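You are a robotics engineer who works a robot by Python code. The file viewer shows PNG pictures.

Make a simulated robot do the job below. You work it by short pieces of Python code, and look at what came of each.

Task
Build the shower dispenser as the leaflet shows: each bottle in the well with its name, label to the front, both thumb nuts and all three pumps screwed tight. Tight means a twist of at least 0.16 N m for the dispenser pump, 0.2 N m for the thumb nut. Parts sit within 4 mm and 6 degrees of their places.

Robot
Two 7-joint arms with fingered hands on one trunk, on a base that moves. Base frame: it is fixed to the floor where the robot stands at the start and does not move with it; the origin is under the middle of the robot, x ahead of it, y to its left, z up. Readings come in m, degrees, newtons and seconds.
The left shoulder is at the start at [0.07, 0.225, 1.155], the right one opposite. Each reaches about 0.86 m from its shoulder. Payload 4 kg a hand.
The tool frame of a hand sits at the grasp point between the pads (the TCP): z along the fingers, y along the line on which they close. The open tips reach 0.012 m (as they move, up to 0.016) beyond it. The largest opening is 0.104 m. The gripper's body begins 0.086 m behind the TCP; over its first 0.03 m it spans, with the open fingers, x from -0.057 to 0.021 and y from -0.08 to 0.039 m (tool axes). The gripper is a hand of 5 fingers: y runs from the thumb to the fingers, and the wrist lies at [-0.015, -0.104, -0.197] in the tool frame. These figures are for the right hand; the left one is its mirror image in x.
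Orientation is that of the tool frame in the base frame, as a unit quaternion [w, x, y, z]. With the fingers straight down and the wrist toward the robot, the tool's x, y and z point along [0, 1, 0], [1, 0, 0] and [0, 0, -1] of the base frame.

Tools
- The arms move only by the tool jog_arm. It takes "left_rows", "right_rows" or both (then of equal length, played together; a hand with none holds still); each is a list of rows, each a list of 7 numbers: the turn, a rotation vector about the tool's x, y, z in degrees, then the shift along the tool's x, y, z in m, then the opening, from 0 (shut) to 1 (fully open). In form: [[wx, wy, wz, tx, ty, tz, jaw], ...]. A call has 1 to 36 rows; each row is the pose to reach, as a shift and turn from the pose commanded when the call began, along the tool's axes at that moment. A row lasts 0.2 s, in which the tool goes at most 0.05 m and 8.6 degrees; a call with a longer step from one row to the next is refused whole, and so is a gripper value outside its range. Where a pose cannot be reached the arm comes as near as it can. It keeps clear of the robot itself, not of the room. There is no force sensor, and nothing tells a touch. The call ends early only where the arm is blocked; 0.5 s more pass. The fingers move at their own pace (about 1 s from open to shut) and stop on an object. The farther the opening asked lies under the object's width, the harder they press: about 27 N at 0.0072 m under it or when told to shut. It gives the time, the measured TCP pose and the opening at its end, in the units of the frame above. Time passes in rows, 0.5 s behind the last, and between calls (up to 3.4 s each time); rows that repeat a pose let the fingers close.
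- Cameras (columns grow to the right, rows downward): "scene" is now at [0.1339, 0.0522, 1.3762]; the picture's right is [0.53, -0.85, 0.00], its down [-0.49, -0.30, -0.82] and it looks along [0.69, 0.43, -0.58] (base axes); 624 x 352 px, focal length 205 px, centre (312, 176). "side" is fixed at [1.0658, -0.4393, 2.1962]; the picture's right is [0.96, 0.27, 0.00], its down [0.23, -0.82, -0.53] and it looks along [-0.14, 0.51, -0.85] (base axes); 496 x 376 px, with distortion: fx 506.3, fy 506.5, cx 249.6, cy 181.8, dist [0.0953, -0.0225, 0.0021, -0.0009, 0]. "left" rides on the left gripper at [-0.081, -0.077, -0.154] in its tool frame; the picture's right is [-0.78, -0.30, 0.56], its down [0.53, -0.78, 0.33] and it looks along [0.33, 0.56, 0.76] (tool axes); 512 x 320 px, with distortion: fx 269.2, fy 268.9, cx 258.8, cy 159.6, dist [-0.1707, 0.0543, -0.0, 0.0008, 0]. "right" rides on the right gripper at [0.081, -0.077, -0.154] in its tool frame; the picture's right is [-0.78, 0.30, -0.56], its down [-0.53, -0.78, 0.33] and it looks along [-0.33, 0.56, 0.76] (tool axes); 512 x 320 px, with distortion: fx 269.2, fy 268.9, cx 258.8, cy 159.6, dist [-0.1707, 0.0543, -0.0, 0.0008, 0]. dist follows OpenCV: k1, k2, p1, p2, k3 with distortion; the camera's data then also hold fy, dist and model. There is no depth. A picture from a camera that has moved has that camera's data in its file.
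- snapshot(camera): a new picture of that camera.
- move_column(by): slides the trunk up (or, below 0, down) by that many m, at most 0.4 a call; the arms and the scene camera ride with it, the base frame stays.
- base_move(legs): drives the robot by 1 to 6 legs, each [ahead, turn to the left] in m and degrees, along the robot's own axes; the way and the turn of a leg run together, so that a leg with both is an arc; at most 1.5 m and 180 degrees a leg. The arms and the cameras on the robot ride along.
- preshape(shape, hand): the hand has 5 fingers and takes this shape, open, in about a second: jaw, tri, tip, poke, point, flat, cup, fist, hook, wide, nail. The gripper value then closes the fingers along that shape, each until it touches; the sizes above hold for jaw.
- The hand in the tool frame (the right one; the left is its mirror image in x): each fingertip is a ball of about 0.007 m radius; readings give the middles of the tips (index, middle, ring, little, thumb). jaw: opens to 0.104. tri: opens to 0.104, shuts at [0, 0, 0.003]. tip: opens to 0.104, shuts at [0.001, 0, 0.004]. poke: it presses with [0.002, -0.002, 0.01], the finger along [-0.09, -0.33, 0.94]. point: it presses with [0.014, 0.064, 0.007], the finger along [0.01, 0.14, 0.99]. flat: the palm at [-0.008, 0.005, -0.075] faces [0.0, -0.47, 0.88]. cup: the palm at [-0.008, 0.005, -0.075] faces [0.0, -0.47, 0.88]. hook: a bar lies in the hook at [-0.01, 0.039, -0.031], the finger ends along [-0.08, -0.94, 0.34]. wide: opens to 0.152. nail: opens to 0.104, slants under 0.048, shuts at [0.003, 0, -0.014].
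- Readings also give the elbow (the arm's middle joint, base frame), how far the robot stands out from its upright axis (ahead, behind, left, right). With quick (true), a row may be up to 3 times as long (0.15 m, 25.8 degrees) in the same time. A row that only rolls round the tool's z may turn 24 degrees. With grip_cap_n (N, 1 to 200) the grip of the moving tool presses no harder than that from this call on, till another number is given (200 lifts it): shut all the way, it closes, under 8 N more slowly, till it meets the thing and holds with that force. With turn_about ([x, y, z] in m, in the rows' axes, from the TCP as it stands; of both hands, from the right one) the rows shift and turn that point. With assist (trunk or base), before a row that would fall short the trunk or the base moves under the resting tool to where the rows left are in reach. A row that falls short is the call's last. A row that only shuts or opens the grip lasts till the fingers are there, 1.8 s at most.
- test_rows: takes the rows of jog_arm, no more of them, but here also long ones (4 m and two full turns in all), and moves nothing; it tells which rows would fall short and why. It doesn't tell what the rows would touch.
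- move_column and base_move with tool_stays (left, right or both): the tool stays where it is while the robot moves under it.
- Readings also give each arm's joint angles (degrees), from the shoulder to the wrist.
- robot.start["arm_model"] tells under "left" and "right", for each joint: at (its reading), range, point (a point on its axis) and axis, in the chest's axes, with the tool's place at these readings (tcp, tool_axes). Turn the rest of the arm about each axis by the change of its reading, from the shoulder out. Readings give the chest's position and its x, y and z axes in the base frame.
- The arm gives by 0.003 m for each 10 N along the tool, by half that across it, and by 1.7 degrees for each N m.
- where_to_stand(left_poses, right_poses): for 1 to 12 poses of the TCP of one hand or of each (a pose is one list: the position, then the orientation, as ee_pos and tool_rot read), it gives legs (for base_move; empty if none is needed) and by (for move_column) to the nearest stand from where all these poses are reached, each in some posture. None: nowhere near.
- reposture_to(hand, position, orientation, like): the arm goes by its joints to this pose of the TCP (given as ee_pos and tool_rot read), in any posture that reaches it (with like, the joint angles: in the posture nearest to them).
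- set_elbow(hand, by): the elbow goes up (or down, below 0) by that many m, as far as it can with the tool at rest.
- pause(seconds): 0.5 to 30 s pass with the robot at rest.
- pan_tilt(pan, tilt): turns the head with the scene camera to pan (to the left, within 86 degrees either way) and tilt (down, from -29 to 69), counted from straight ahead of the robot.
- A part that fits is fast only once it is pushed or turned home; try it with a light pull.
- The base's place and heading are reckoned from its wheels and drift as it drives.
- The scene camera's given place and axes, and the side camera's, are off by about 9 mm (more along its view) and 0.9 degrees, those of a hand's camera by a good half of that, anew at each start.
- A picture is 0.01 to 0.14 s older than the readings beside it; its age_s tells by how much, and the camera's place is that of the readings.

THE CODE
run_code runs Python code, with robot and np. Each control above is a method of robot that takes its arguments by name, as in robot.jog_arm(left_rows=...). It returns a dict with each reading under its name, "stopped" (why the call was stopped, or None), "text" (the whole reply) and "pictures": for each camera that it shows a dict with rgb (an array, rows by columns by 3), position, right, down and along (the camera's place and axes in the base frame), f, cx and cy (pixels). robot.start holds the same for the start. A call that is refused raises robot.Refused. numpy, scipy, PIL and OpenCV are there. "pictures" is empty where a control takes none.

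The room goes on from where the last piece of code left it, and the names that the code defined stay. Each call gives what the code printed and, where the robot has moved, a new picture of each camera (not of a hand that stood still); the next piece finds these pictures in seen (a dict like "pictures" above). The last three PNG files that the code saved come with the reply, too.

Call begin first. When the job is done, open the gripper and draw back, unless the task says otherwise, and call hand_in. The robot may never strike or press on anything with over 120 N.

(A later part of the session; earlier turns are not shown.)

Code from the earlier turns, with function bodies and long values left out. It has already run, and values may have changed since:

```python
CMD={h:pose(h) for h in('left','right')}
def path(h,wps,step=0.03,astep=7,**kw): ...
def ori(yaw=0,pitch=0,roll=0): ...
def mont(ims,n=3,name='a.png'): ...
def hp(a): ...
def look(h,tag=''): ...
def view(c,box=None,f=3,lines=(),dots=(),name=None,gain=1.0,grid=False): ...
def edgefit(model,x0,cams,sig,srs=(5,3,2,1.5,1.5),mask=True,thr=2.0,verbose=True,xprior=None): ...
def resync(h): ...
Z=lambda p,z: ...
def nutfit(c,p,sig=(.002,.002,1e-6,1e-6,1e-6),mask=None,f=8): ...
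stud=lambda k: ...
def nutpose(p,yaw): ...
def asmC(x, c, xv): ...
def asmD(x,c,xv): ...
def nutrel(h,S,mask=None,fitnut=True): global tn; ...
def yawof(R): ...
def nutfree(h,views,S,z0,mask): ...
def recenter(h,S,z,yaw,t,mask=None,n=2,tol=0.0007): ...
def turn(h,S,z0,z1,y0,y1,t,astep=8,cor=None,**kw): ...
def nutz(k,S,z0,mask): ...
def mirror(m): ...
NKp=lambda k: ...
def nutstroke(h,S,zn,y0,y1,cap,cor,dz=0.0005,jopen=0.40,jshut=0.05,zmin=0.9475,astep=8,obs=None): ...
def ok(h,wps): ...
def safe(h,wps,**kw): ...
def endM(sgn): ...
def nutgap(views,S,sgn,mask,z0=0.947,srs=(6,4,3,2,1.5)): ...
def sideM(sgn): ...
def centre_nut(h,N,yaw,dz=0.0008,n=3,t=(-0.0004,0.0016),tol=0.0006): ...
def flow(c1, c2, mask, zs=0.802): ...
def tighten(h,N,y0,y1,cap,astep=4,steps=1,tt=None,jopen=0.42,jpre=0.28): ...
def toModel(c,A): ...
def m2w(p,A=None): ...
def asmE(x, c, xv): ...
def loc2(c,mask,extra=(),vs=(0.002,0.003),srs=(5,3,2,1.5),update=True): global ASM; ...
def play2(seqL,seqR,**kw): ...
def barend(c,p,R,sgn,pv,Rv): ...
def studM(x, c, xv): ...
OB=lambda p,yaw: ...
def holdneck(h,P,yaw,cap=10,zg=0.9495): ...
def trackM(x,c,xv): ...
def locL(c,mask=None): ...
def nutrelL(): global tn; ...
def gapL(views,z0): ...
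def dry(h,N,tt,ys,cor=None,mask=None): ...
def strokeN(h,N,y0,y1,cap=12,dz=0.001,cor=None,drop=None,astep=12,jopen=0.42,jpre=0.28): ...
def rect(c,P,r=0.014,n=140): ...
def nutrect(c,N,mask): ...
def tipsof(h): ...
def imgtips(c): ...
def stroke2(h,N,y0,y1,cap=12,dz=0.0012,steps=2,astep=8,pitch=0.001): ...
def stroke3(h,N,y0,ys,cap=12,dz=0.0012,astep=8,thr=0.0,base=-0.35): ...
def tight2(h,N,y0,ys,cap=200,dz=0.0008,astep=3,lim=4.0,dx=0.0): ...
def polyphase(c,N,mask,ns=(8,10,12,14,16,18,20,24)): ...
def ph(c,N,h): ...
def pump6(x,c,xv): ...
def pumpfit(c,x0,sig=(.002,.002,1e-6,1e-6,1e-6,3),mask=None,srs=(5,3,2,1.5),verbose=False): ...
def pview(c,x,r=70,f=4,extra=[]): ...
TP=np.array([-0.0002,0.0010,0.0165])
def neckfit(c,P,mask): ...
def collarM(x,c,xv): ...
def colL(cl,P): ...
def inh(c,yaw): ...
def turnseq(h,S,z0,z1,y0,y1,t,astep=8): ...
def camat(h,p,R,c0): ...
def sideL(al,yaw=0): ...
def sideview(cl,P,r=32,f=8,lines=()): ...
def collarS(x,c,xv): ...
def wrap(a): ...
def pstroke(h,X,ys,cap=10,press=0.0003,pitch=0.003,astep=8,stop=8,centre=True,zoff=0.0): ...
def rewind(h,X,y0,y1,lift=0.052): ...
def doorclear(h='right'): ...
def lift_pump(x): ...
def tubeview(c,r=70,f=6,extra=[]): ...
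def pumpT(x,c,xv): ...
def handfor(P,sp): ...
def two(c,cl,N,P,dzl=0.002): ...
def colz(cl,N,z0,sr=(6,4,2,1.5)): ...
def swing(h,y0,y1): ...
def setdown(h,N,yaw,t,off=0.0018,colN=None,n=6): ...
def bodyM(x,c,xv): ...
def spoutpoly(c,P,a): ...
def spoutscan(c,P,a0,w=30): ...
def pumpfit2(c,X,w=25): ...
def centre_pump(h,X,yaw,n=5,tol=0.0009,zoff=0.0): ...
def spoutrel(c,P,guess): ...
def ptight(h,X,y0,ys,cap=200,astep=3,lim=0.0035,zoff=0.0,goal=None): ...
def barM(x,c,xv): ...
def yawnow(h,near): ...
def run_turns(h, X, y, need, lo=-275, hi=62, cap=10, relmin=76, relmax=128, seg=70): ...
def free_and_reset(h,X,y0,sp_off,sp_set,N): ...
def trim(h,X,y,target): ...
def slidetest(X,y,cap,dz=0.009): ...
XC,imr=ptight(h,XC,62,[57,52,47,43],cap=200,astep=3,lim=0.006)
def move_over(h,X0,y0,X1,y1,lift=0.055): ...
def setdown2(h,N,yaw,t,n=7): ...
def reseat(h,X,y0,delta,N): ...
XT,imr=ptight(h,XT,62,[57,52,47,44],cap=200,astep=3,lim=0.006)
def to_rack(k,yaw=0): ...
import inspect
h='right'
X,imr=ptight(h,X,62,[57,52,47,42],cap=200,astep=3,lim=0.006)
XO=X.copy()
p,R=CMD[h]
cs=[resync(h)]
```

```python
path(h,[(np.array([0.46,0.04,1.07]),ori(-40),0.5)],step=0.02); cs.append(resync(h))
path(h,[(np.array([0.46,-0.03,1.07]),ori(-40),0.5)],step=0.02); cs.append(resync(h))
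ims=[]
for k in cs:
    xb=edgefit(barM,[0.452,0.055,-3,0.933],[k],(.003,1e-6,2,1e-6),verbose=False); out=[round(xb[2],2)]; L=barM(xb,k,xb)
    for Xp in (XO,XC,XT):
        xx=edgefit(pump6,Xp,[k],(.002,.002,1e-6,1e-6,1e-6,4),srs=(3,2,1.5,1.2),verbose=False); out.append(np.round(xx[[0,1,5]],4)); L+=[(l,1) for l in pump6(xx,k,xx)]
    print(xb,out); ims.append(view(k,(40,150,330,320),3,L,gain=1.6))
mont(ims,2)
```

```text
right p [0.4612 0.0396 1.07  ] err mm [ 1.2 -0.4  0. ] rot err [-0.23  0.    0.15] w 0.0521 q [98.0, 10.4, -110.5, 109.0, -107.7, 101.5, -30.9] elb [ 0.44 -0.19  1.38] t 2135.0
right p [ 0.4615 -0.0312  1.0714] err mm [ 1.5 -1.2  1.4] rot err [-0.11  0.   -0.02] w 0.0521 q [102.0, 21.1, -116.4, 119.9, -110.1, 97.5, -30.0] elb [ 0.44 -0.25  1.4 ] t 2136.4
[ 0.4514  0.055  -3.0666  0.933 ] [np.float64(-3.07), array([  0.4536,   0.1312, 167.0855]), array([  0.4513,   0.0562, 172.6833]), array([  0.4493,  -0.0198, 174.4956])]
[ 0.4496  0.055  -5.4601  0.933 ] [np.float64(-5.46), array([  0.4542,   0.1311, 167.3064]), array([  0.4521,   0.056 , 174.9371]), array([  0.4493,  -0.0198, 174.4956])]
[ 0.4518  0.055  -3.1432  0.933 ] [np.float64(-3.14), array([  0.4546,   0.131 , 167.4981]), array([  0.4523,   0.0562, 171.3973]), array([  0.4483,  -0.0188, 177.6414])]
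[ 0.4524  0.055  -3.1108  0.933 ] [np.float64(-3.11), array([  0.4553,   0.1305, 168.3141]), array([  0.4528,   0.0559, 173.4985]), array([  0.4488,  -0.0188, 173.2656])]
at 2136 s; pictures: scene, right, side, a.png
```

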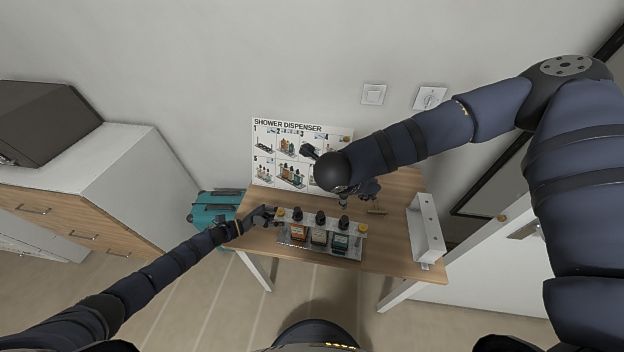

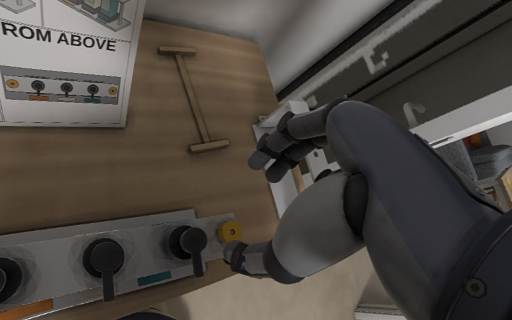

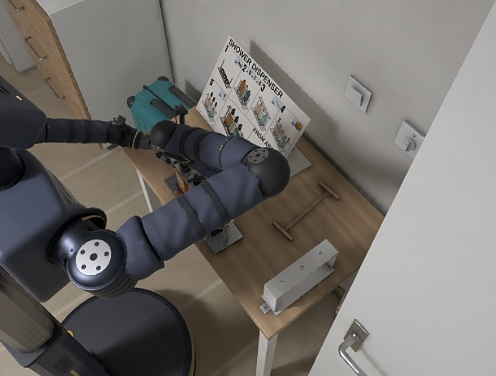

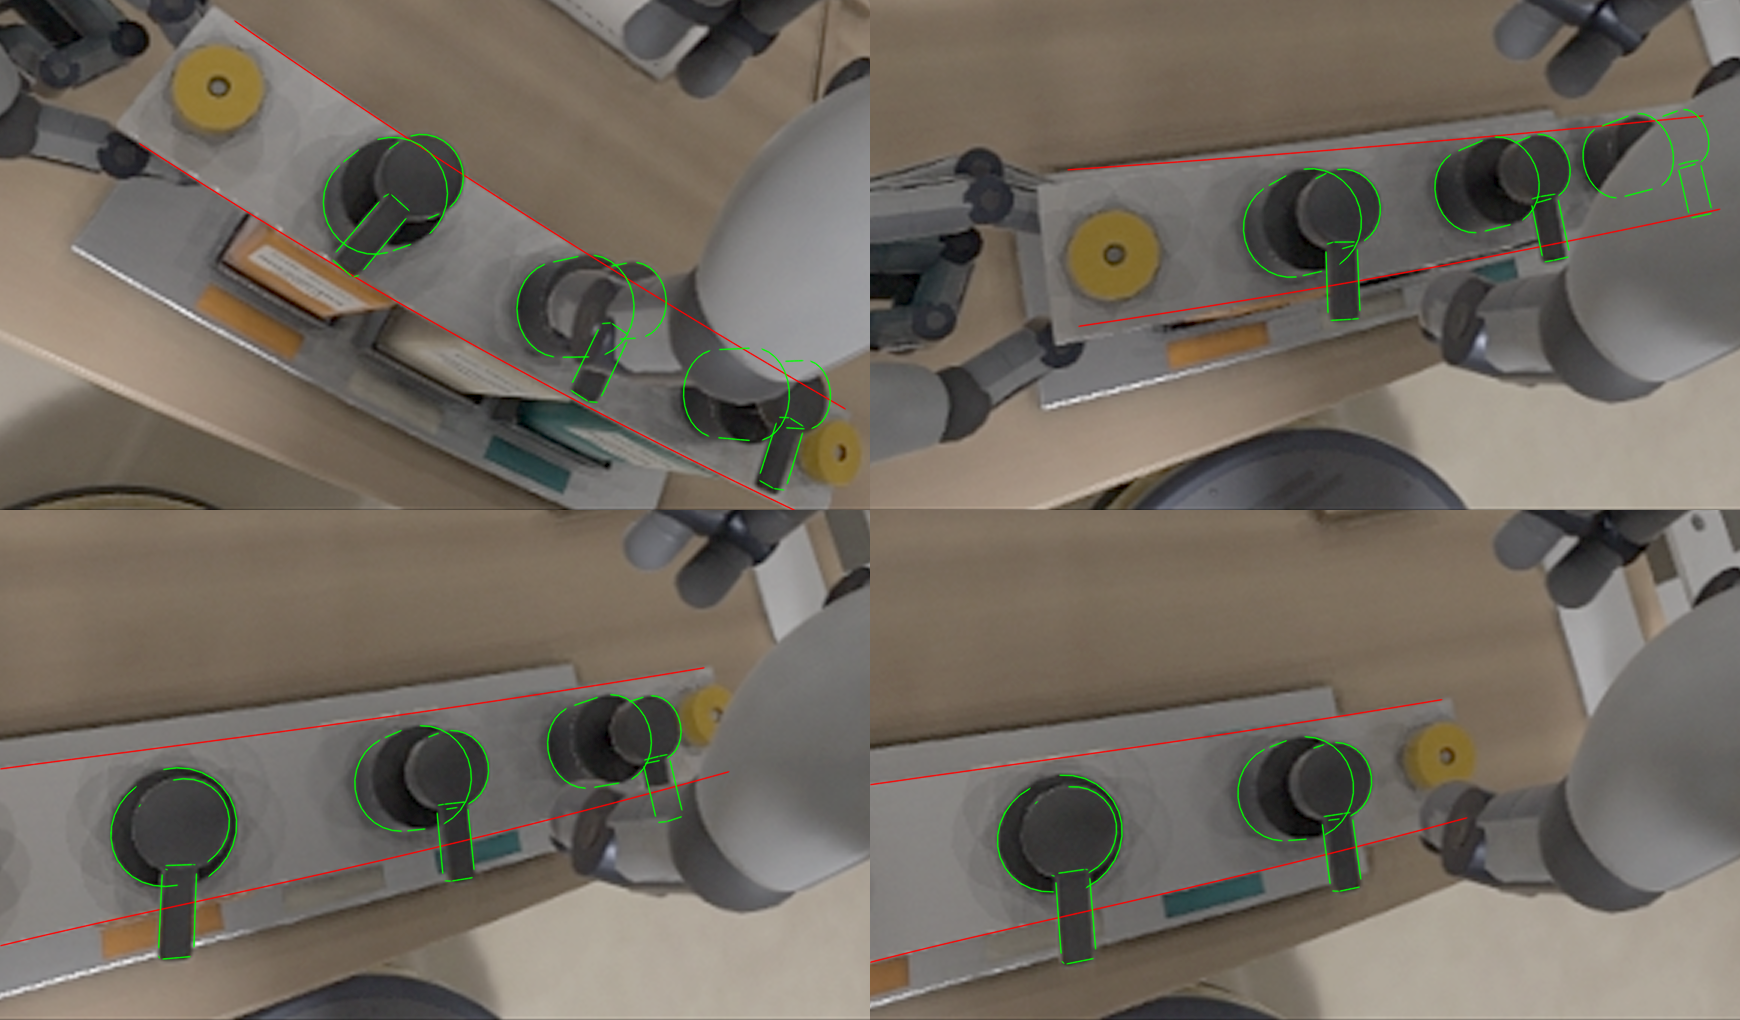

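```python
X=np.array([0.4542,0.1310,0.9362,0,0,167.4]); t=TP.copy()
path(h,[(Z(X[:3],0.9362+0.06)-ori(-40)@t+[0,0,0.03],ori(-40),0.5),(Z(X[:3],0.9362+0.055)-ori(-40)@t,ori(-40),0.5)],step=0.02)
rewind(h,X,-40,-272); X[5]=wrap(X[5]+272)-272
X,imr=ptight(h,X,-272,[-266,-260,-252,-242],cap=200,astep=4,lim=0.007)
mont(imr,4)
```

```text
right p [0.4522 0.1341 1.0093] err mm [-1.3  2.3  1.6] rot err [0.12 0.11 0.06] w 0.0521 q [81.3, -3.8, -104.2, 88.5, -119.5, 106.8, -35.5] elb [ 0.42 -0.11  1.28] t 2139.1
centred 3 err [ 0.3 -0.3  0.2] X [   0.4529    0.1314    0.9362 -193.1766]
 closed lag -0.01 spout 166.0 [[8.2, 19.4, 3.9], [-9.7, 18.9, 3.0], [-1.5, -20.0, 1.8]]
  -266 err [ 0.5 -0.3 -0.6] dlag -0.05 spout 170.7 off [ 1.9  0.8 -0.3] [[8.2, 19.4, 3.9], [-8.5, 18.3, 2.9], [1.5, -20.0, 3.1]]
  -260 err [ 2.2  0.5 -0.8] dlag -0.44 spout 170.8 off [ 2.9  0.3 -0.6] [[8.5, 20.0, 3.8], [-8.5, 18.3, 2.9], [4.1, -20.5, 3.3]]
  -252 err [ 0.8 -1.3  0.6] dlag -0.63 spout -177.2 off [1.3 1.1 0.8] [[8.3, 19.2, 3.5], [-9.5, 19.5, 3.4], [0.2, -20.0, 2.8]]
  -242 err [ 1.1 -1.1  0.3] dlag -0.36 spout -162.6 off [0.7 1.  0.5] [[8.8, 18.6, 4.9], [-9.5, 19.5, 3.4], [-2.1, -20.0, 1.6]]
 open: X [0.4524 0.1313 0.9362] spout 166.8 -> -162.3 spring [-0.26  0.5   1.2 ] [-0.39 -0.13  0.3 ] t 2155.7
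at 2156 s; pictures: scene, right, side, a.png
```

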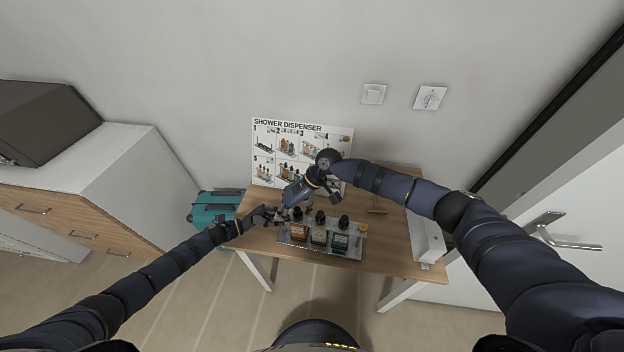

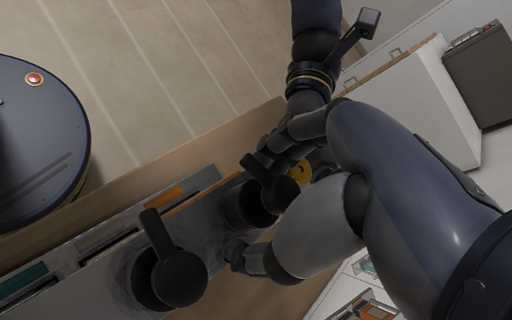

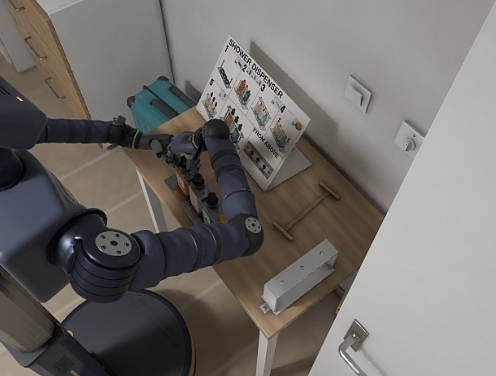

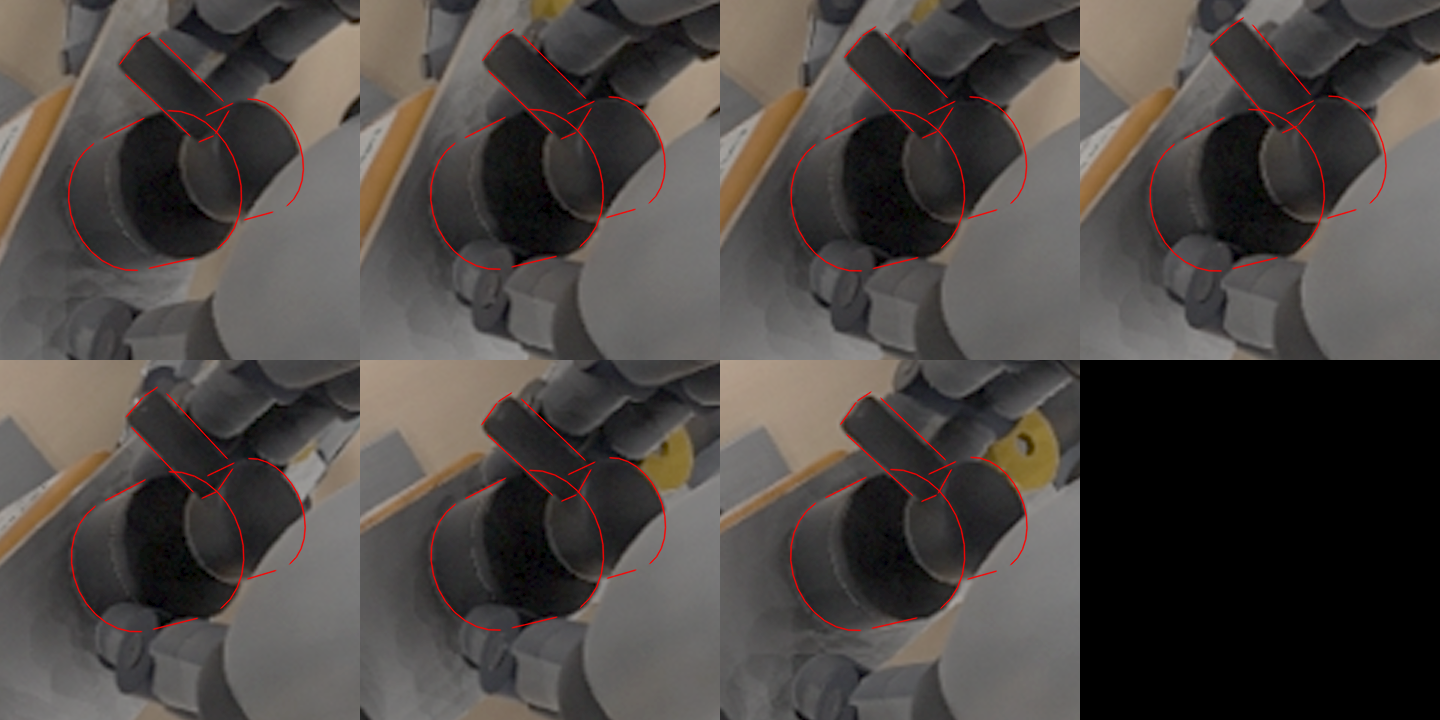

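```python
X,y,done,ims=run_turns(h,X,-242,705,lo=-272)
print(X,y,done)
mont(ims,4)
```

```text
centred 1 err [0.  0.4 0.7] X [   0.4541    0.1309    0.9362 -160.472 ]
 closed rel 109.7 lag -0.06 [[8.9, 17.9, 4.4], [-9.2, 19.7, 2.1], [0.5, -20.5, 3.1]]
  -205.2 err [-1.5 -1.3 -0.3] lag 0.32 rel 99.3 spout -105.9 [[8.7, 17.1, 3.9], [-8.1, 19.7, 3.5], [0.5, -20.5, 3.1]]
  -138.4 err [ 1.9 -1.7 -0.2] lag 0.16 rel 103.3 spout -35.1 [[8.7, 17.1, 3.9], [-8.4, 19.6, 3.6], [0.5, -20.5, 3.1]]
  -71.6 err [ 2.2 -0.1 -0.5] lag 0.2 rel 103.6 spout 32.0 [[8.7, 17.1, 3.9], [-8.4, 19.6, 3.6], [0.0, -20.9, 2.6]]
  -4.8 err [-0.5  1.1  0.1] lag 0.17 rel 106.0 spout 101.2 [[8.7, 17.1, 3.9], [-8.4, 19.6, 3.6], [0.8, -20.3, 2.5]]
  62.0 err [-1.   1.2 -0.7] lag 0.11 rel 101.1 spout 163.1 [[8.7, 17.1, 3.9], [-8.4, 19.6, 3.6], [0.4, -21.2, 3.0]]
 open: X [0.4547 0.1324 0.9389] spout 160.9 spring [ 0.06 -0.82 -0.32] [ 0.1   0.06 -0.19] q [90.1, 16.5, -124.8, 103.3, -142.3, 33.1, -109.6] t 2170.4
== done 323.2 of 705
centred 1 err [-0.8  0.3 -1.1] X [  0.4548   0.1322   0.9389 159.8832]
 closed rel 128.1 lag -0.02 [[7.6, 19.9, 4.4], [-8.7, 20.5, 4.2], [-0.1, -22.1, 3.5]]
  62.0 err [ 0.9 -1.2 -0.4] lag 0.33 rel 126.1 spout -171.9 [[9.6, 20.0, 4.2], [-9.5, 18.3, 3.6], [0.2, -21.3, 3.5]]
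 open: X [0.4544 0.1315 0.9391] spout 187.8 spring [-0.18 -0.13  1.03] [ 0.08 -0.09 -0.01] q [89.6, 16.7, -124.1, 103.2, -141.7, 33.7, -111.1] t 2177.2
== done 350.1 of 705
centred 2 err [ 1.1 -0.2 -0.5] X [   0.4534    0.1317    0.9391 -171.1974]
 closed rel 102.0 lag -0.26 [[8.8, 17.8, 4.7], [-9.1, 19.2, 3.5], [0.5, -21.6, 2.6]]
  -205.2 err [-1.8  0.7  0.4] lag 0.07 rel 100.4 spout -104.8 [[8.8, 17.8, 4.7], [-9.2, 18.8, 3.3], [1.0, -20.7, 2.5]]
  -138.4 err [-0.2  0.1  0.3] lag 0.07 rel 95.8 spout -42.6 [[8.8, 17.8, 4.7], [-8.5, 19.3, 3.2], [1.0, -20.7, 2.5]]
  -71.6 err [0.7 0.9 0.6] lag -0.25 rel 100.0 spout 28.4 [[8.8, 17.8, 4.7], [-9.0, 20.2, 4.2], [1.0, -20.7, 2.5]]
  -4.8 err [-1.1  0.1  0.8] lag 0.36 rel 99.0 spout 94.2 [[8.8, 17.8, 4.7], [-9.0, 20.2, 4.2], [1.0, -20.7, 2.5]]
  62.0 err [0.1 0.9 1. ] lag 0.21 rel 101.0 spout 163.0 [[8.8, 17.8, 4.7], [-8.4, 18.5, 4.1], [-0.2, -22.0, 3.1]]
 open: X [0.4538 0.1316 0.9419] spout 161.4 spring [ 0.46  0.44 -0.21] [ 0.07  0.07 -0.06] q [90.4, 16.2, -124.7, 103.2, -141.5, 33.4, -110.1] t 2199.2
== done 683.7 of 705
centred 1 err [-0.8 -0.8 -0.8] X [  0.4542   0.1316   0.9419 161.4572]
 closed rel 120.3 lag -0.03 [[8.9, 18.5, 3.6], [-9.1, 18.7, 3.6], [0.3, -21.8, 3.7]]
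  61.3 err [ 1.  -0.1  0.6] lag 0.01 rel 121.3 spout -177.4 [[8.9, 18.5, 3.6], [-9.1, 18.7, 3.6], [0.3, -21.7, 3.6]]
 open: X [0.4549 0.1313 0.9421] spout 182.2 spring [-0.3  -0.13  1.  ] [ 0.1  -0.05 -0.17] q [89.2, 17.3, -123.3, 103.8, -142.3, 34.8, -110.1] t 2205.8
== done 704.6 of 705
[  0.4549   0.1313   0.9421   0.       0.     182.2376] 61.30000000000001 704.5740305391199
at 2206 s; pictures: scene, right, side, a.png
```

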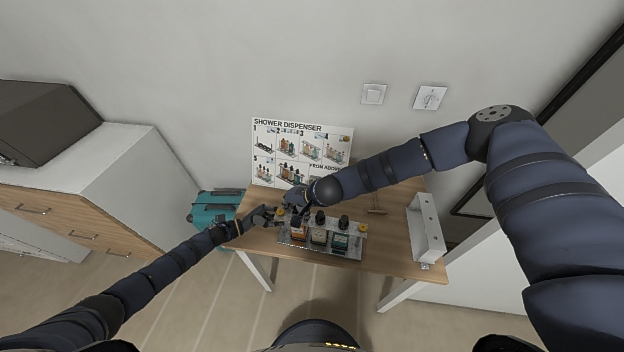

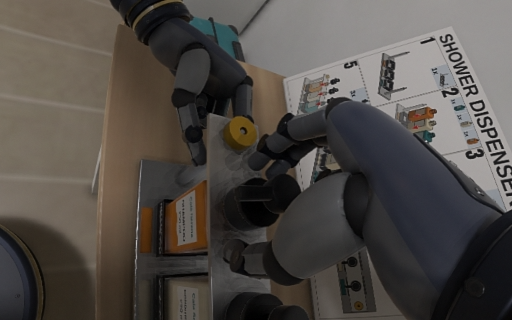

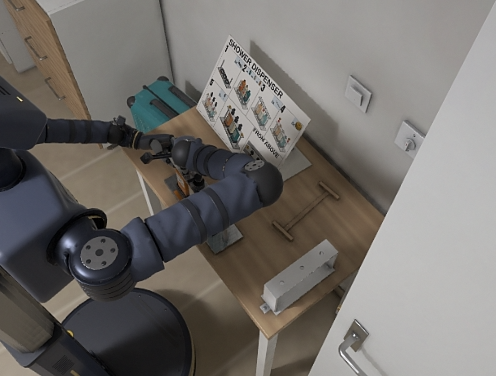

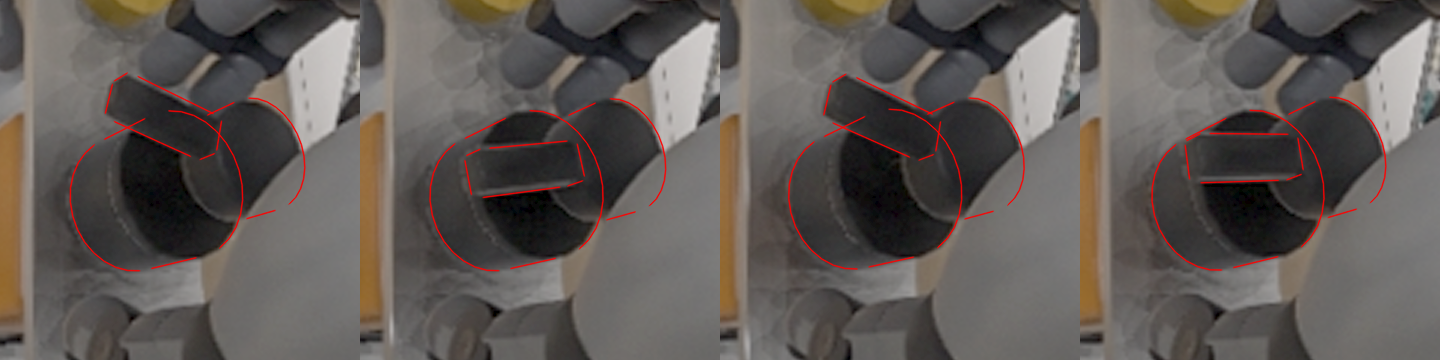

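```python
rewind(h,X,61.3,-272); X[5]=wrap(X[5]+272)-272
N=np.array([0.4545,0.1310,0.954])
y2,t,ax,ims=free_and_reset(h,X,-272,35,11,N)
c=look(h); x=spoutrel(c,c['tp2']+c['tR2']@t,11); print(y2,ax,x)
mont(ims+[pview(c,x,r=60,f=4)],3)
```

```text
centred 1 err [-0.1 -0.6 -0.9] X [   0.4544    0.1305    0.9421 -177.8605]
lifted P [0.4537 0.1311 0.9479] spout 39.44074171809032 colz 0.9501695458894701 was 0.9445694289799048
-87.58024467154897 [0.4543 0.1299 0.9412] [0.4528 0.1296 0.9487 0.     0.     8.2537]
at 2227 s; pictures: scene, right, side, a.png
```

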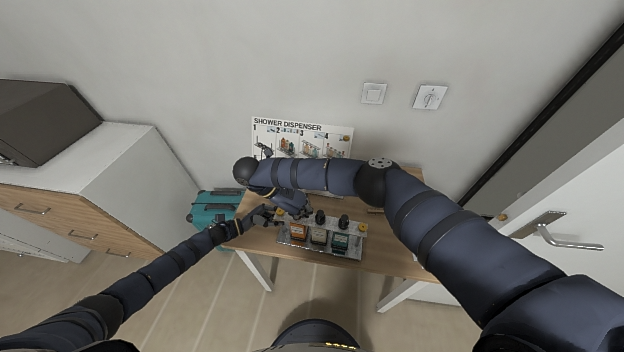

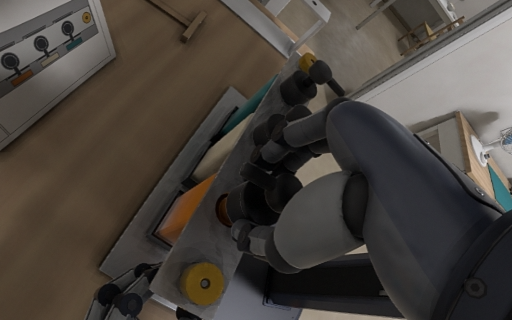

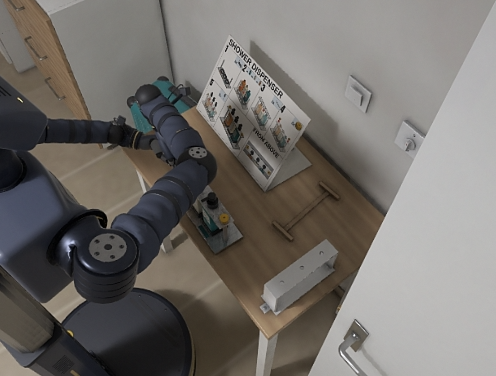

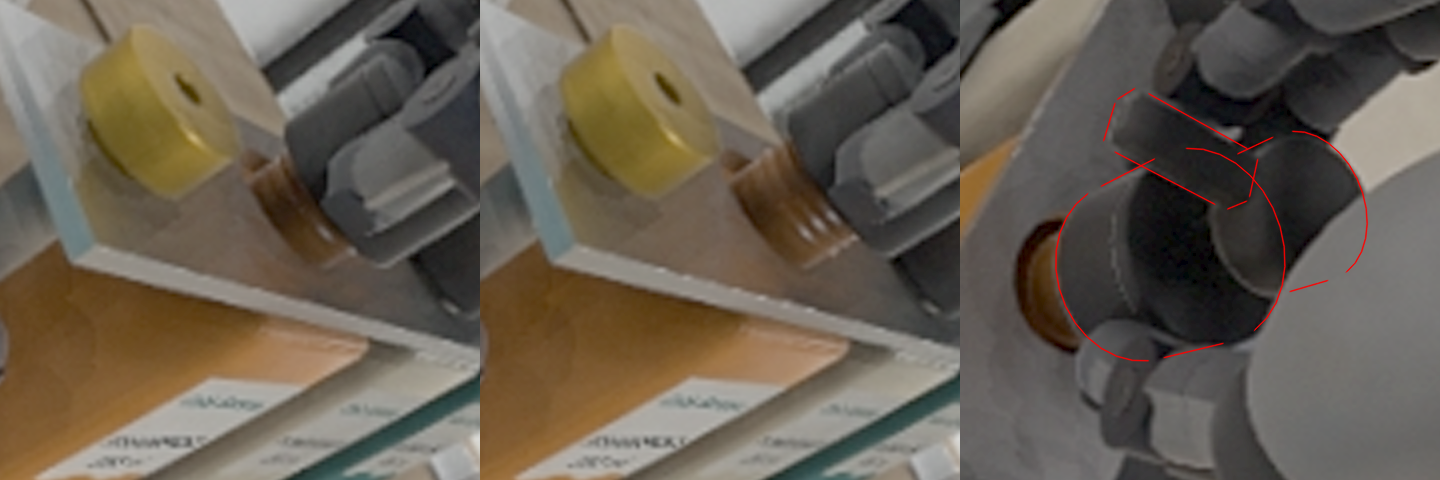

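```python
y2+=1.0
setdown2(h,N,y2,t)
c=resync(h); X=pumpfit2(c,np.array([*Z(N,0.9432),0,0,10.]),15); print(X); s0=X[5]; im0=pview(c,X,r=60,f=3)
X,imr,hit=pstroke(h,X,[round(y2),-130,-180,-230,-272],press=0.001,stop=18)
c=look(h); X=pumpfit2(c,X,20); d0=X[5]-s0; print(d0,hit)
mont([im0]+imr,4)
```

```text
0.9462 hand [0.4534 0.131  0.9475] moved -2.4
0.945 hand [0.4542 0.1307 0.9463] moved -1.7
0.9438 hand [0.4554 0.1306 0.9435] moved -1.9
0.941 hand [0.4556 0.1303 0.9432] moved -0.3
right width 0.0517 tips [[8.2, 32.3, 5.1], [-8.3, 33.2, 3.8], [-0.2, -33.9, 3.0]]
[ 0.4551  0.1303  0.9432  0.     -0.      8.223 ]
centred 1 err [-0.4  0.  -0.4] X [0.4554 0.1311 0.9432 7.5153]
 closed rel 96.3 lag 0.25 [[9.6, 18.4, 3.7], [-8.5, 20.7, 3.2], [0.3, -22.6, 2.9]]
  -130 err [ 0.1 -1.8  0.2] lag 0.16 rel 95.4 spout -34.6 [[9.1, 17.1, 3.5], [-8.9, 18.7, 3.6], [-1.0, -21.6, 2.4]]
  -180 err [-0.1 -1.6  0.2] lag -0.13 rel 96.4 spout -83.6 [[9.1, 17.1, 3.5], [-9.6, 19.2, 4.4], [0.3, -21.7, 3.2]]
  -230 err [-0.3 -0.9  0.9] lag 0.02 rel 102.8 spout -127.2 [[9.1, 17.1, 3.5], [-9.3, 18.9, 2.6], [0.3, -21.7, 3.2]]
  -272 err [-0.5 -0.5  0.9] lag 0.01 rel 100.9 spout -171.1 [[8.9, 17.7, 4.1], [-9.7, 20.1, 3.1], [-0.5, -20.9, 2.7]]
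 open: X [0.4551 0.1313 0.9417] spout -173.6 spring [ 1.19 -1.71 -1.04] [-0.37 -0.08 -0.32] q [60.3, 25.1, -84.3, 95.3, -111.8, 48.9, 170.5] t 2243.0
-181.79041484620313 False
at 2243 s; pictures: scene, right, side, a.png
```

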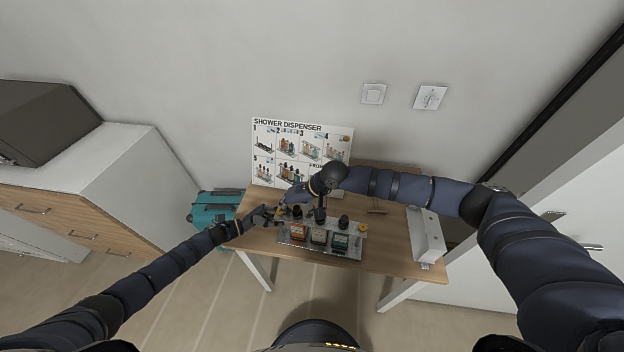

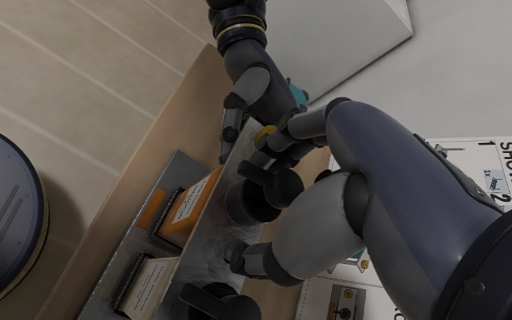

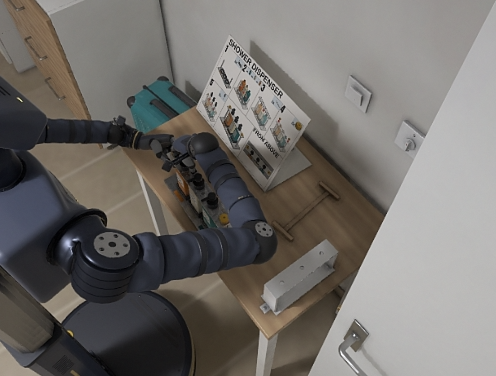

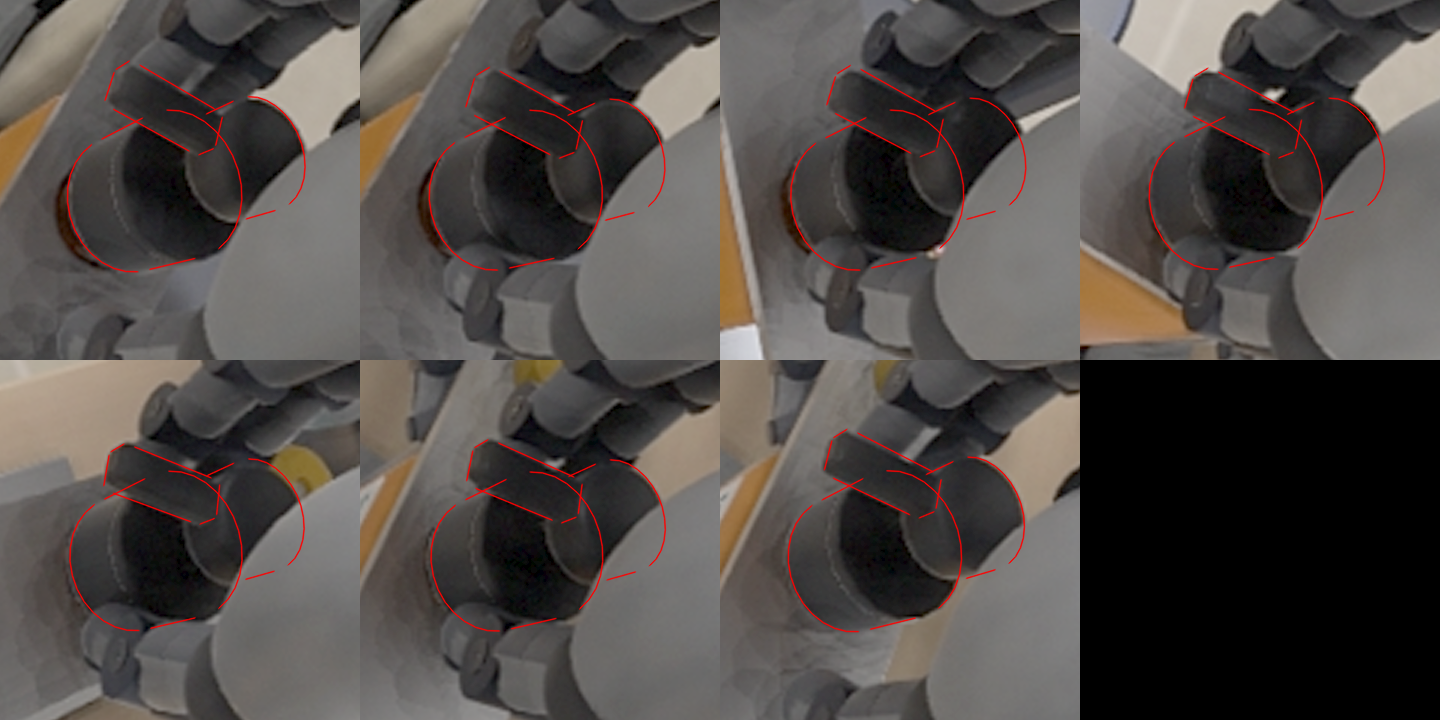

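```python
X,y,done,ims=run_turns(h,X,-272,-855-d0,lo=-272)
print(X,y,done)
mont(ims,4)
```

```text
centred 1 err [ 0.3 -0.7  0. ] X [  0.4551   0.1319   0.9417 187.7655]
 closed rel 125.0 lag 0.05 [[9.3, 21.2, 3.7], [-8.7, 19.8, 2.7], [0.5, -19.9, 2.9]]
  -4.8 err [-1.8  0.7  1.8] lag -0.05 rel 126.4 spout 121.6 [[9.2, 19.2, 4.5], [-8.8, 19.5, 3.8], [0.5, -19.9, 2.9]]
  -71.6 err [-1.2  0.7  0.7] lag -0.07 rel 126.0 spout 54.4 [[9.2, 19.2, 4.5], [-9.8, 19.8, 4.1], [-0.2, -19.7, 2.8]]
  -138.4 err [-0.7  1.2  0.2] lag -0.09 rel 123.6 spout -14.8 [[8.9, 21.1, 3.7], [-8.9, 18.9, 4.2], [1.5, -19.7, 3.0]]
  -205.2 err [-1.1 -0.9  1. ] lag -0.19 rel 127.3 spout -77.9 [[9.7, 19.9, 4.0], [-8.9, 18.9, 4.2], [0.5, -20.4, 3.0]]
  -272.0 err [-1.4 -0.7  0. ] lag -0.23 rel 126.0 spout -146.0 [[9.7, 19.9, 4.0], [-8.2, 19.1, 3.3], [0.5, -20.4, 3.0]]
 open: X [0.4544 0.1317 0.9389] spout -145.3 spring [-0.89  0.8  -0.36] [0.1  0.06 0.11] q [60.5, 24.7, -84.5, 95.3, -111.7, 48.9, 171.1] t 2264.7
== done -331.7 of -673.2095851537969
centred 1 err [-0.1  0.3  0. ] X [   0.4533    0.1312    0.9389 -145.3771]
 closed rel 77.1 lag -0.04 [[8.3, 19.8, 4.1], [-9.1, 20.9, 4.2], [0.8, -20.1, 2.6]]
  -272.0 err [0.8 0.3 0.5] lag -0.1 rel 77.8 spout 165.8 [[8.3, 19.8, 4.1], [-7.4, 20.0, 3.7], [-0.7, -20.6, 2.5]]
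 open: X [0.4534 0.13   0.9385] spout -198.4 spring [-0.19  0.27  0.04] [0.04 0.02 0.09] q [61.5, 24.7, -85.9, 95.2, -111.6, 47.7, 171.6] t 2272.6
== done -384.8 of -673.2095851537969
centred 3 err [-0.6 -0.5  0.4] X [  0.4535   0.1321   0.9385 166.9948]
 closed rel 107.8 lag 0.13 [[7.6, 19.1, 4.3], [-8.5, 20.3, 4.4], [-0.4, -20.7, 3.3]]
  3.3 err [0.6 1.3 0.1] lag -0.38 rel 110.9 spout 114.2 [[8.4, 17.8, 3.4], [-8.5, 20.2, 4.5], [-0.4, -20.7, 3.3]]
  -54.4 err [1.7 1.1 0.1] lag -0.29 rel 109.5 spout 55.1 [[9.7, 18.6, 4.0], [-8.5, 20.2, 4.5], [0.5, -20.2, 2.7]]
  -112.0 err [ 1.5  0.8 -0.5] lag -0.23 rel 105.8 spout -6.2 [[9.7, 18.6, 4.0], [-8.1, 20.2, 3.9], [1.9, -19.7, 3.0]]
  -169.7 err [ 1.2  0.  -0.8] lag -0.24 rel 108.4 spout -61.3 [[8.8, 17.5, 3.0], [-8.1, 20.5, 4.3], [0.2, -20.4, 2.4]]
  -227.4 err [0.5 0.5 0.1] lag -0.21 rel 107.5 spout -119.9 [[8.3, 17.8, 4.0], [-8.1, 20.5, 4.3], [0.2, -20.4, 2.4]]
 open: X [0.4531 0.1314 0.9361] spout -121.3 spring [-0.19  0.3  -0.55] [-0.05 -0.04  0.09] q [63.4, 14.4, -82.8, 73.1, -79.3, 68.4, 107.9] t 2294.6
== done -667.7 of -673.2095851537969
centred 1 err [-0.5 -0.4  0.7] X [   0.4536    0.1318    0.9361 -121.5696]
 closed rel 102.4 lag -0.46 [[9.7, 16.6, 4.1], [-8.7, 18.1, 3.8], [0.0, -22.0, 3.3]]
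  -226.5 err [-0.3  0.3 -0.2] lag 0.29 rel 104.2 spout -122.3 [[9.1, 15.7, 4.6], [-8.4, 19.6, 2.9], [0.0, -22.0, 3.3]]
 open: X [0.4537 0.1322 0.9361] spout -122.7 spring [0.03 0.21 0.33] [ 0.03  0.04 -0.01] q [63.6, 14.3, -82.9, 73.2, -79.2, 68.9, 106.9] t 2300.7
== done -669.2 of -673.2095851537969
centred 2 err [ 0.8 -0.1 -0.7] X [   0.4535    0.1308    0.9361 -122.1449]
 closed rel 101.5 lag -0.34 [[8.8, 19.3, 3.8], [-8.2, 20.2, 3.7], [0.1, -21.2, 3.1]]
  -227.0 err [-1.3  0.2 -0.1] lag 0.18 rel 103.5 spout -123.5 [[8.8, 19.3, 3.8], [-9.0, 20.9, 2.3], [-0.2, -19.9, 3.6]]
 open: X [0.453  0.1312 0.9361] spout -123.1 spring [-0.26  0.41  0.82] [ 0.03  0.04 -0.  ] q [63.5, 14.4, -83.0, 73.2, -79.2, 68.6, 107.3] t 2307.4
== done -669.5 of -673.2095851537969
[   0.453     0.1312    0.9361    0.       -0.     -123.1014] -227.0 -669.5340557331339
at 2307 s; pictures: scene, right, side, a.png
```

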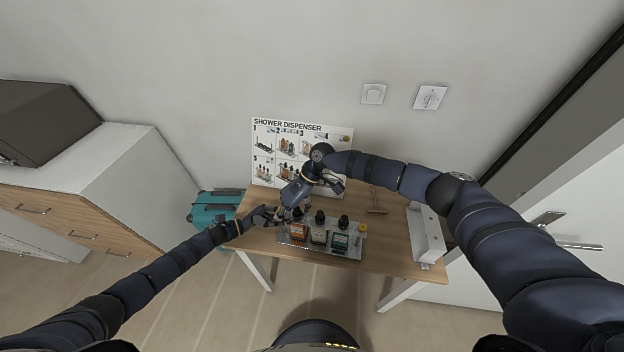

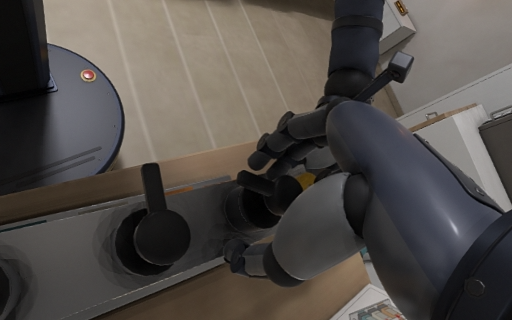

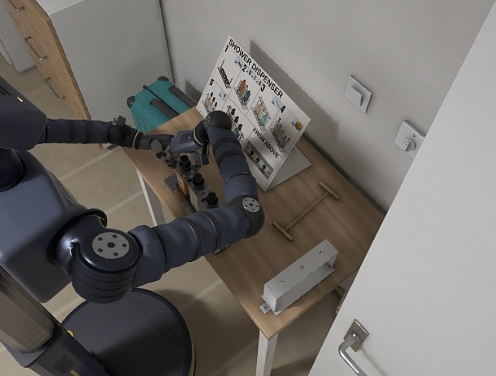

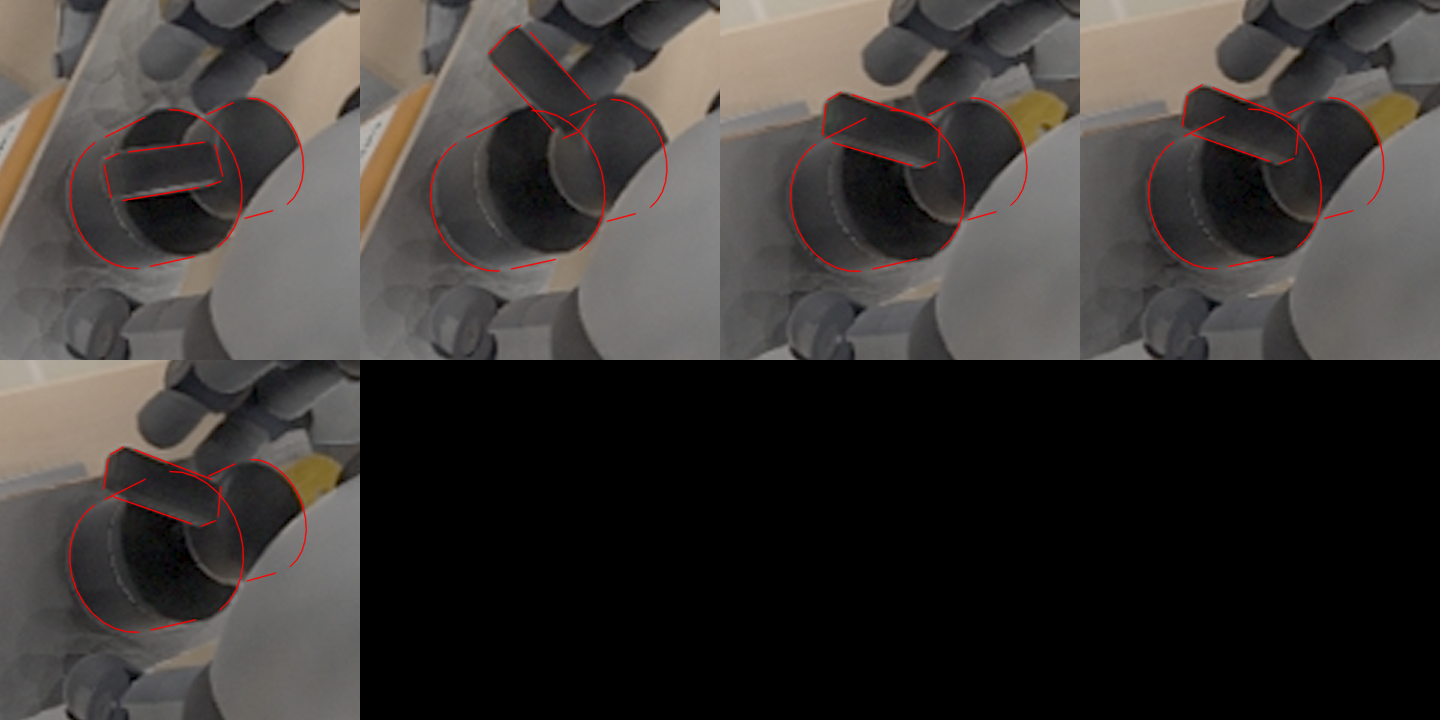

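```python
swing(h,y,-202)
X,imr=ptight(h,X,-202,[-222,-240,-251,-258,-265,-272],cap=200,astep=5,lim=0.006)
mont(imr,5)
```

```text
centred 1 err [ 0.5 -0.1  0.1] X [   0.4534    0.1309    0.9361 -124.6868]
 closed lag -0.02 spout -124.9 [[8.3, 19.9, 2.9], [-8.7, 20.2, 2.9], [-0.1, -18.6, 1.8]]
  -222 err [-0.7 -0.1 -0.5] dlag -0.17 spout -143.2 off [ 0.8  1.5 -0.5] [[8.0, 20.0, 3.8], [-8.7, 20.2, 2.9], [-0.8, -18.8, 1.6]]
  -240 err [-1.2 -1.2 -0.9] dlag -0.38 spout -161.7 off [ 0.5  1.4 -0.8] [[8.0, 20.0, 3.8], [-10.0, 19.1, 2.9], [-0.8, -18.8, 1.6]]
  -251 err [-1.1  0.  -0.5] dlag 0.12 spout -173.0 off [ 0.9  1.6 -0.4] [[8.0, 20.0, 3.8], [-9.9, 19.6, 3.1], [0.1, -19.5, 1.9]]
  -258 err [-0.5  0.2 -1.4] dlag -0.16 spout -179.9 off [ 1.   1.4 -1.3] [[8.0, 20.0, 3.8], [-9.9, 19.6, 3.1], [0.1, -19.5, 1.9]]
  -265 err [ 0.2  0.3 -0.2] dlag 0.06 spout 174.9 off [ 1.   1.7 -0.1] [[8.0, 20.0, 3.8], [-9.0, 19.7, 2.8], [0.1, -19.5, 1.9]]
  -272 err [-1.2 -0.5 -1.3] dlag -0.05 spout 168.1 off [ 0.1  0.9 -1.2] [[8.0, 20.0, 3.8], [-9.0, 19.7, 2.8], [-0.2, -19.0, 2.2]]
 open: X [0.4538 0.1322 0.9361] spout -124.7 -> 167.5 spring [-0.67 -0.57 -0.16] [-0.1   0.11 -0.03] t 2319.4
at 2319 s; pictures: scene, right, side, a.png
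```

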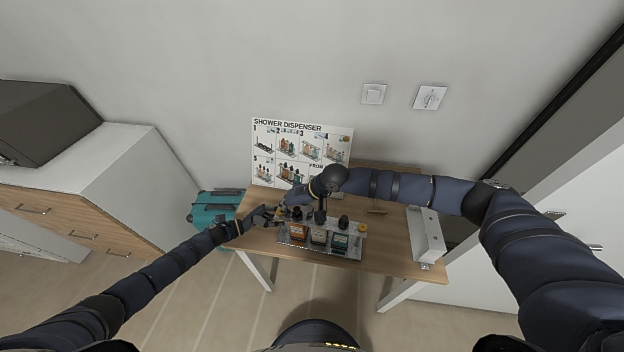

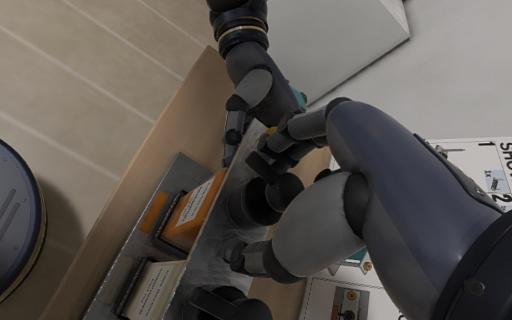

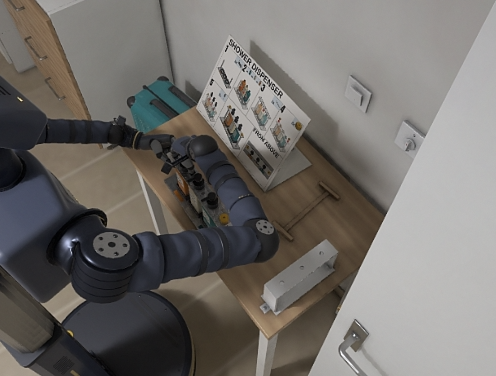

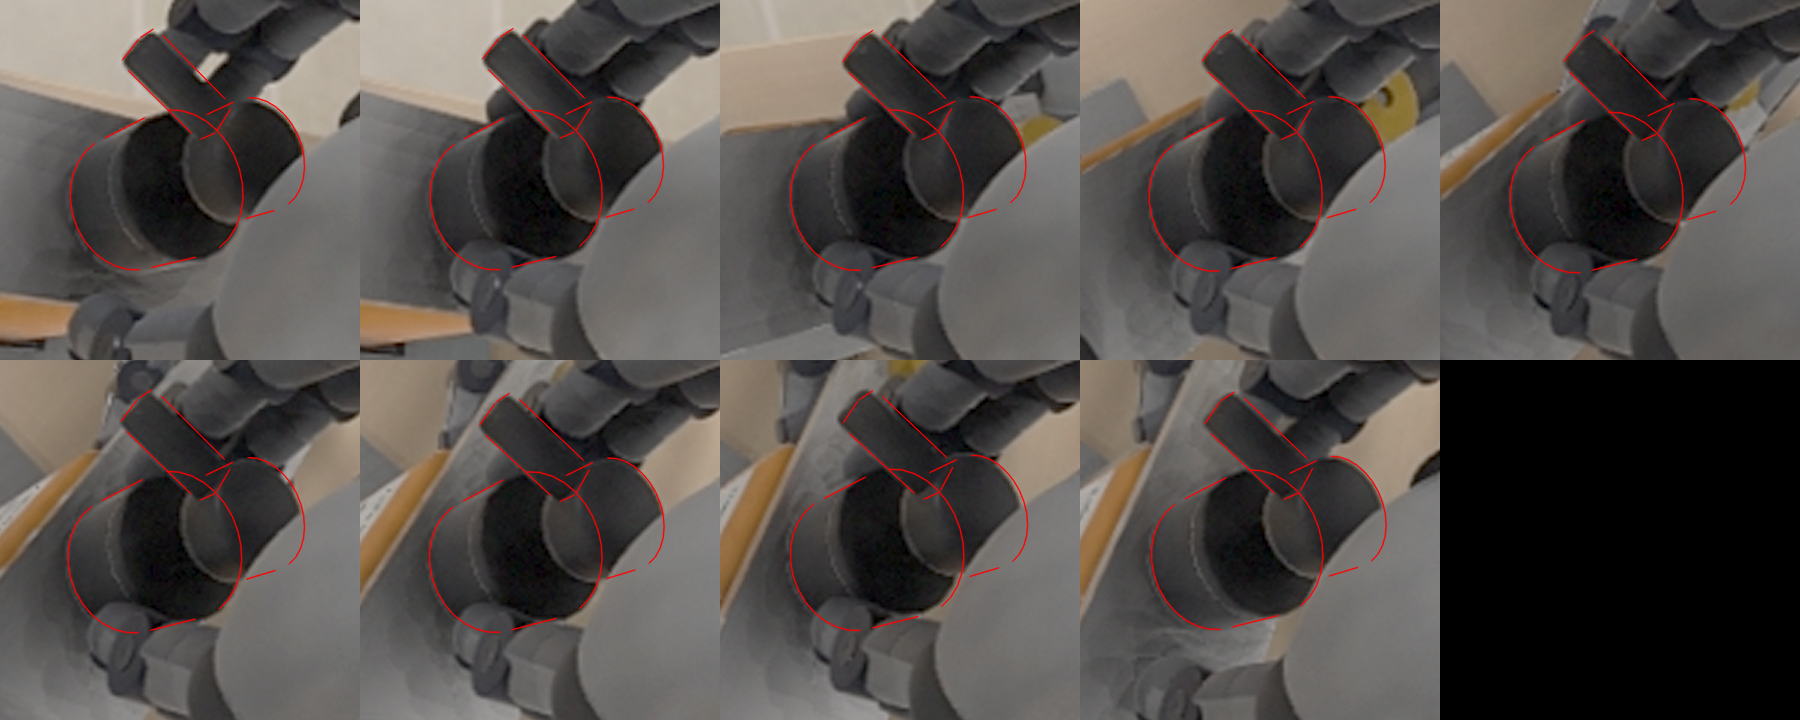

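```python
rewind(h,X,-272,62); X[5]=wrap(X[5]-62)+62
X,imr=ptight(h,X,62,[57,52,47,43],cap=200,astep=3,lim=0.006)
mont(imr,4)
```

```text
centred 1 err [ 0.5  0.5 -0.5] X [  0.4525   0.1326   0.9361 168.9417]
 closed lag 0.48 spout 172.6 [[7.6, 16.5, 3.4], [-9.3, 18.0, 3.6], [0.6, -22.1, 2.7]]
  57 err [ 1.6  0.4 -0. ] dlag -0.39 spout 172.0 off [-1.1  0.5 -0.5] [[9.2, 14.4, 3.1], [-9.0, 19.7, 3.5], [-2.0, -21.4, 2.3]]
  52 err [0.8 0.4 0.5] dlag -0.16 spout 170.2 off [-2.  -0.1 -0. ] [[9.2, 14.4, 3.1], [-6.6, 19.3, 4.2], [-3.6, -20.8, 2.2]]
  47 err [ 0.7  0.9 -0. ] dlag -0.03 spout 168.8 off [-2.3 -0.9 -0.5] [[9.8, 14.5, 2.7], [-6.7, 20.4, 3.7], [-3.6, -20.8, 2.2]]
  43 err [0.4 1.4 0.2] dlag 0.3 spout 168.6 off [-3.  -0.5 -0.2] [[10.3, 14.4, 2.6], [-6.7, 20.4, 3.7], [-3.6, -20.8, 2.2]]
 open: X [0.4557 0.1323 0.9361] spout 168.9 -> 168.4 spring [ 0.85 -0.85  0.36] [ 0.02 -0.02 -0.91] t 2335.9
at 2336 s; pictures: scene, right, side, a.png
```

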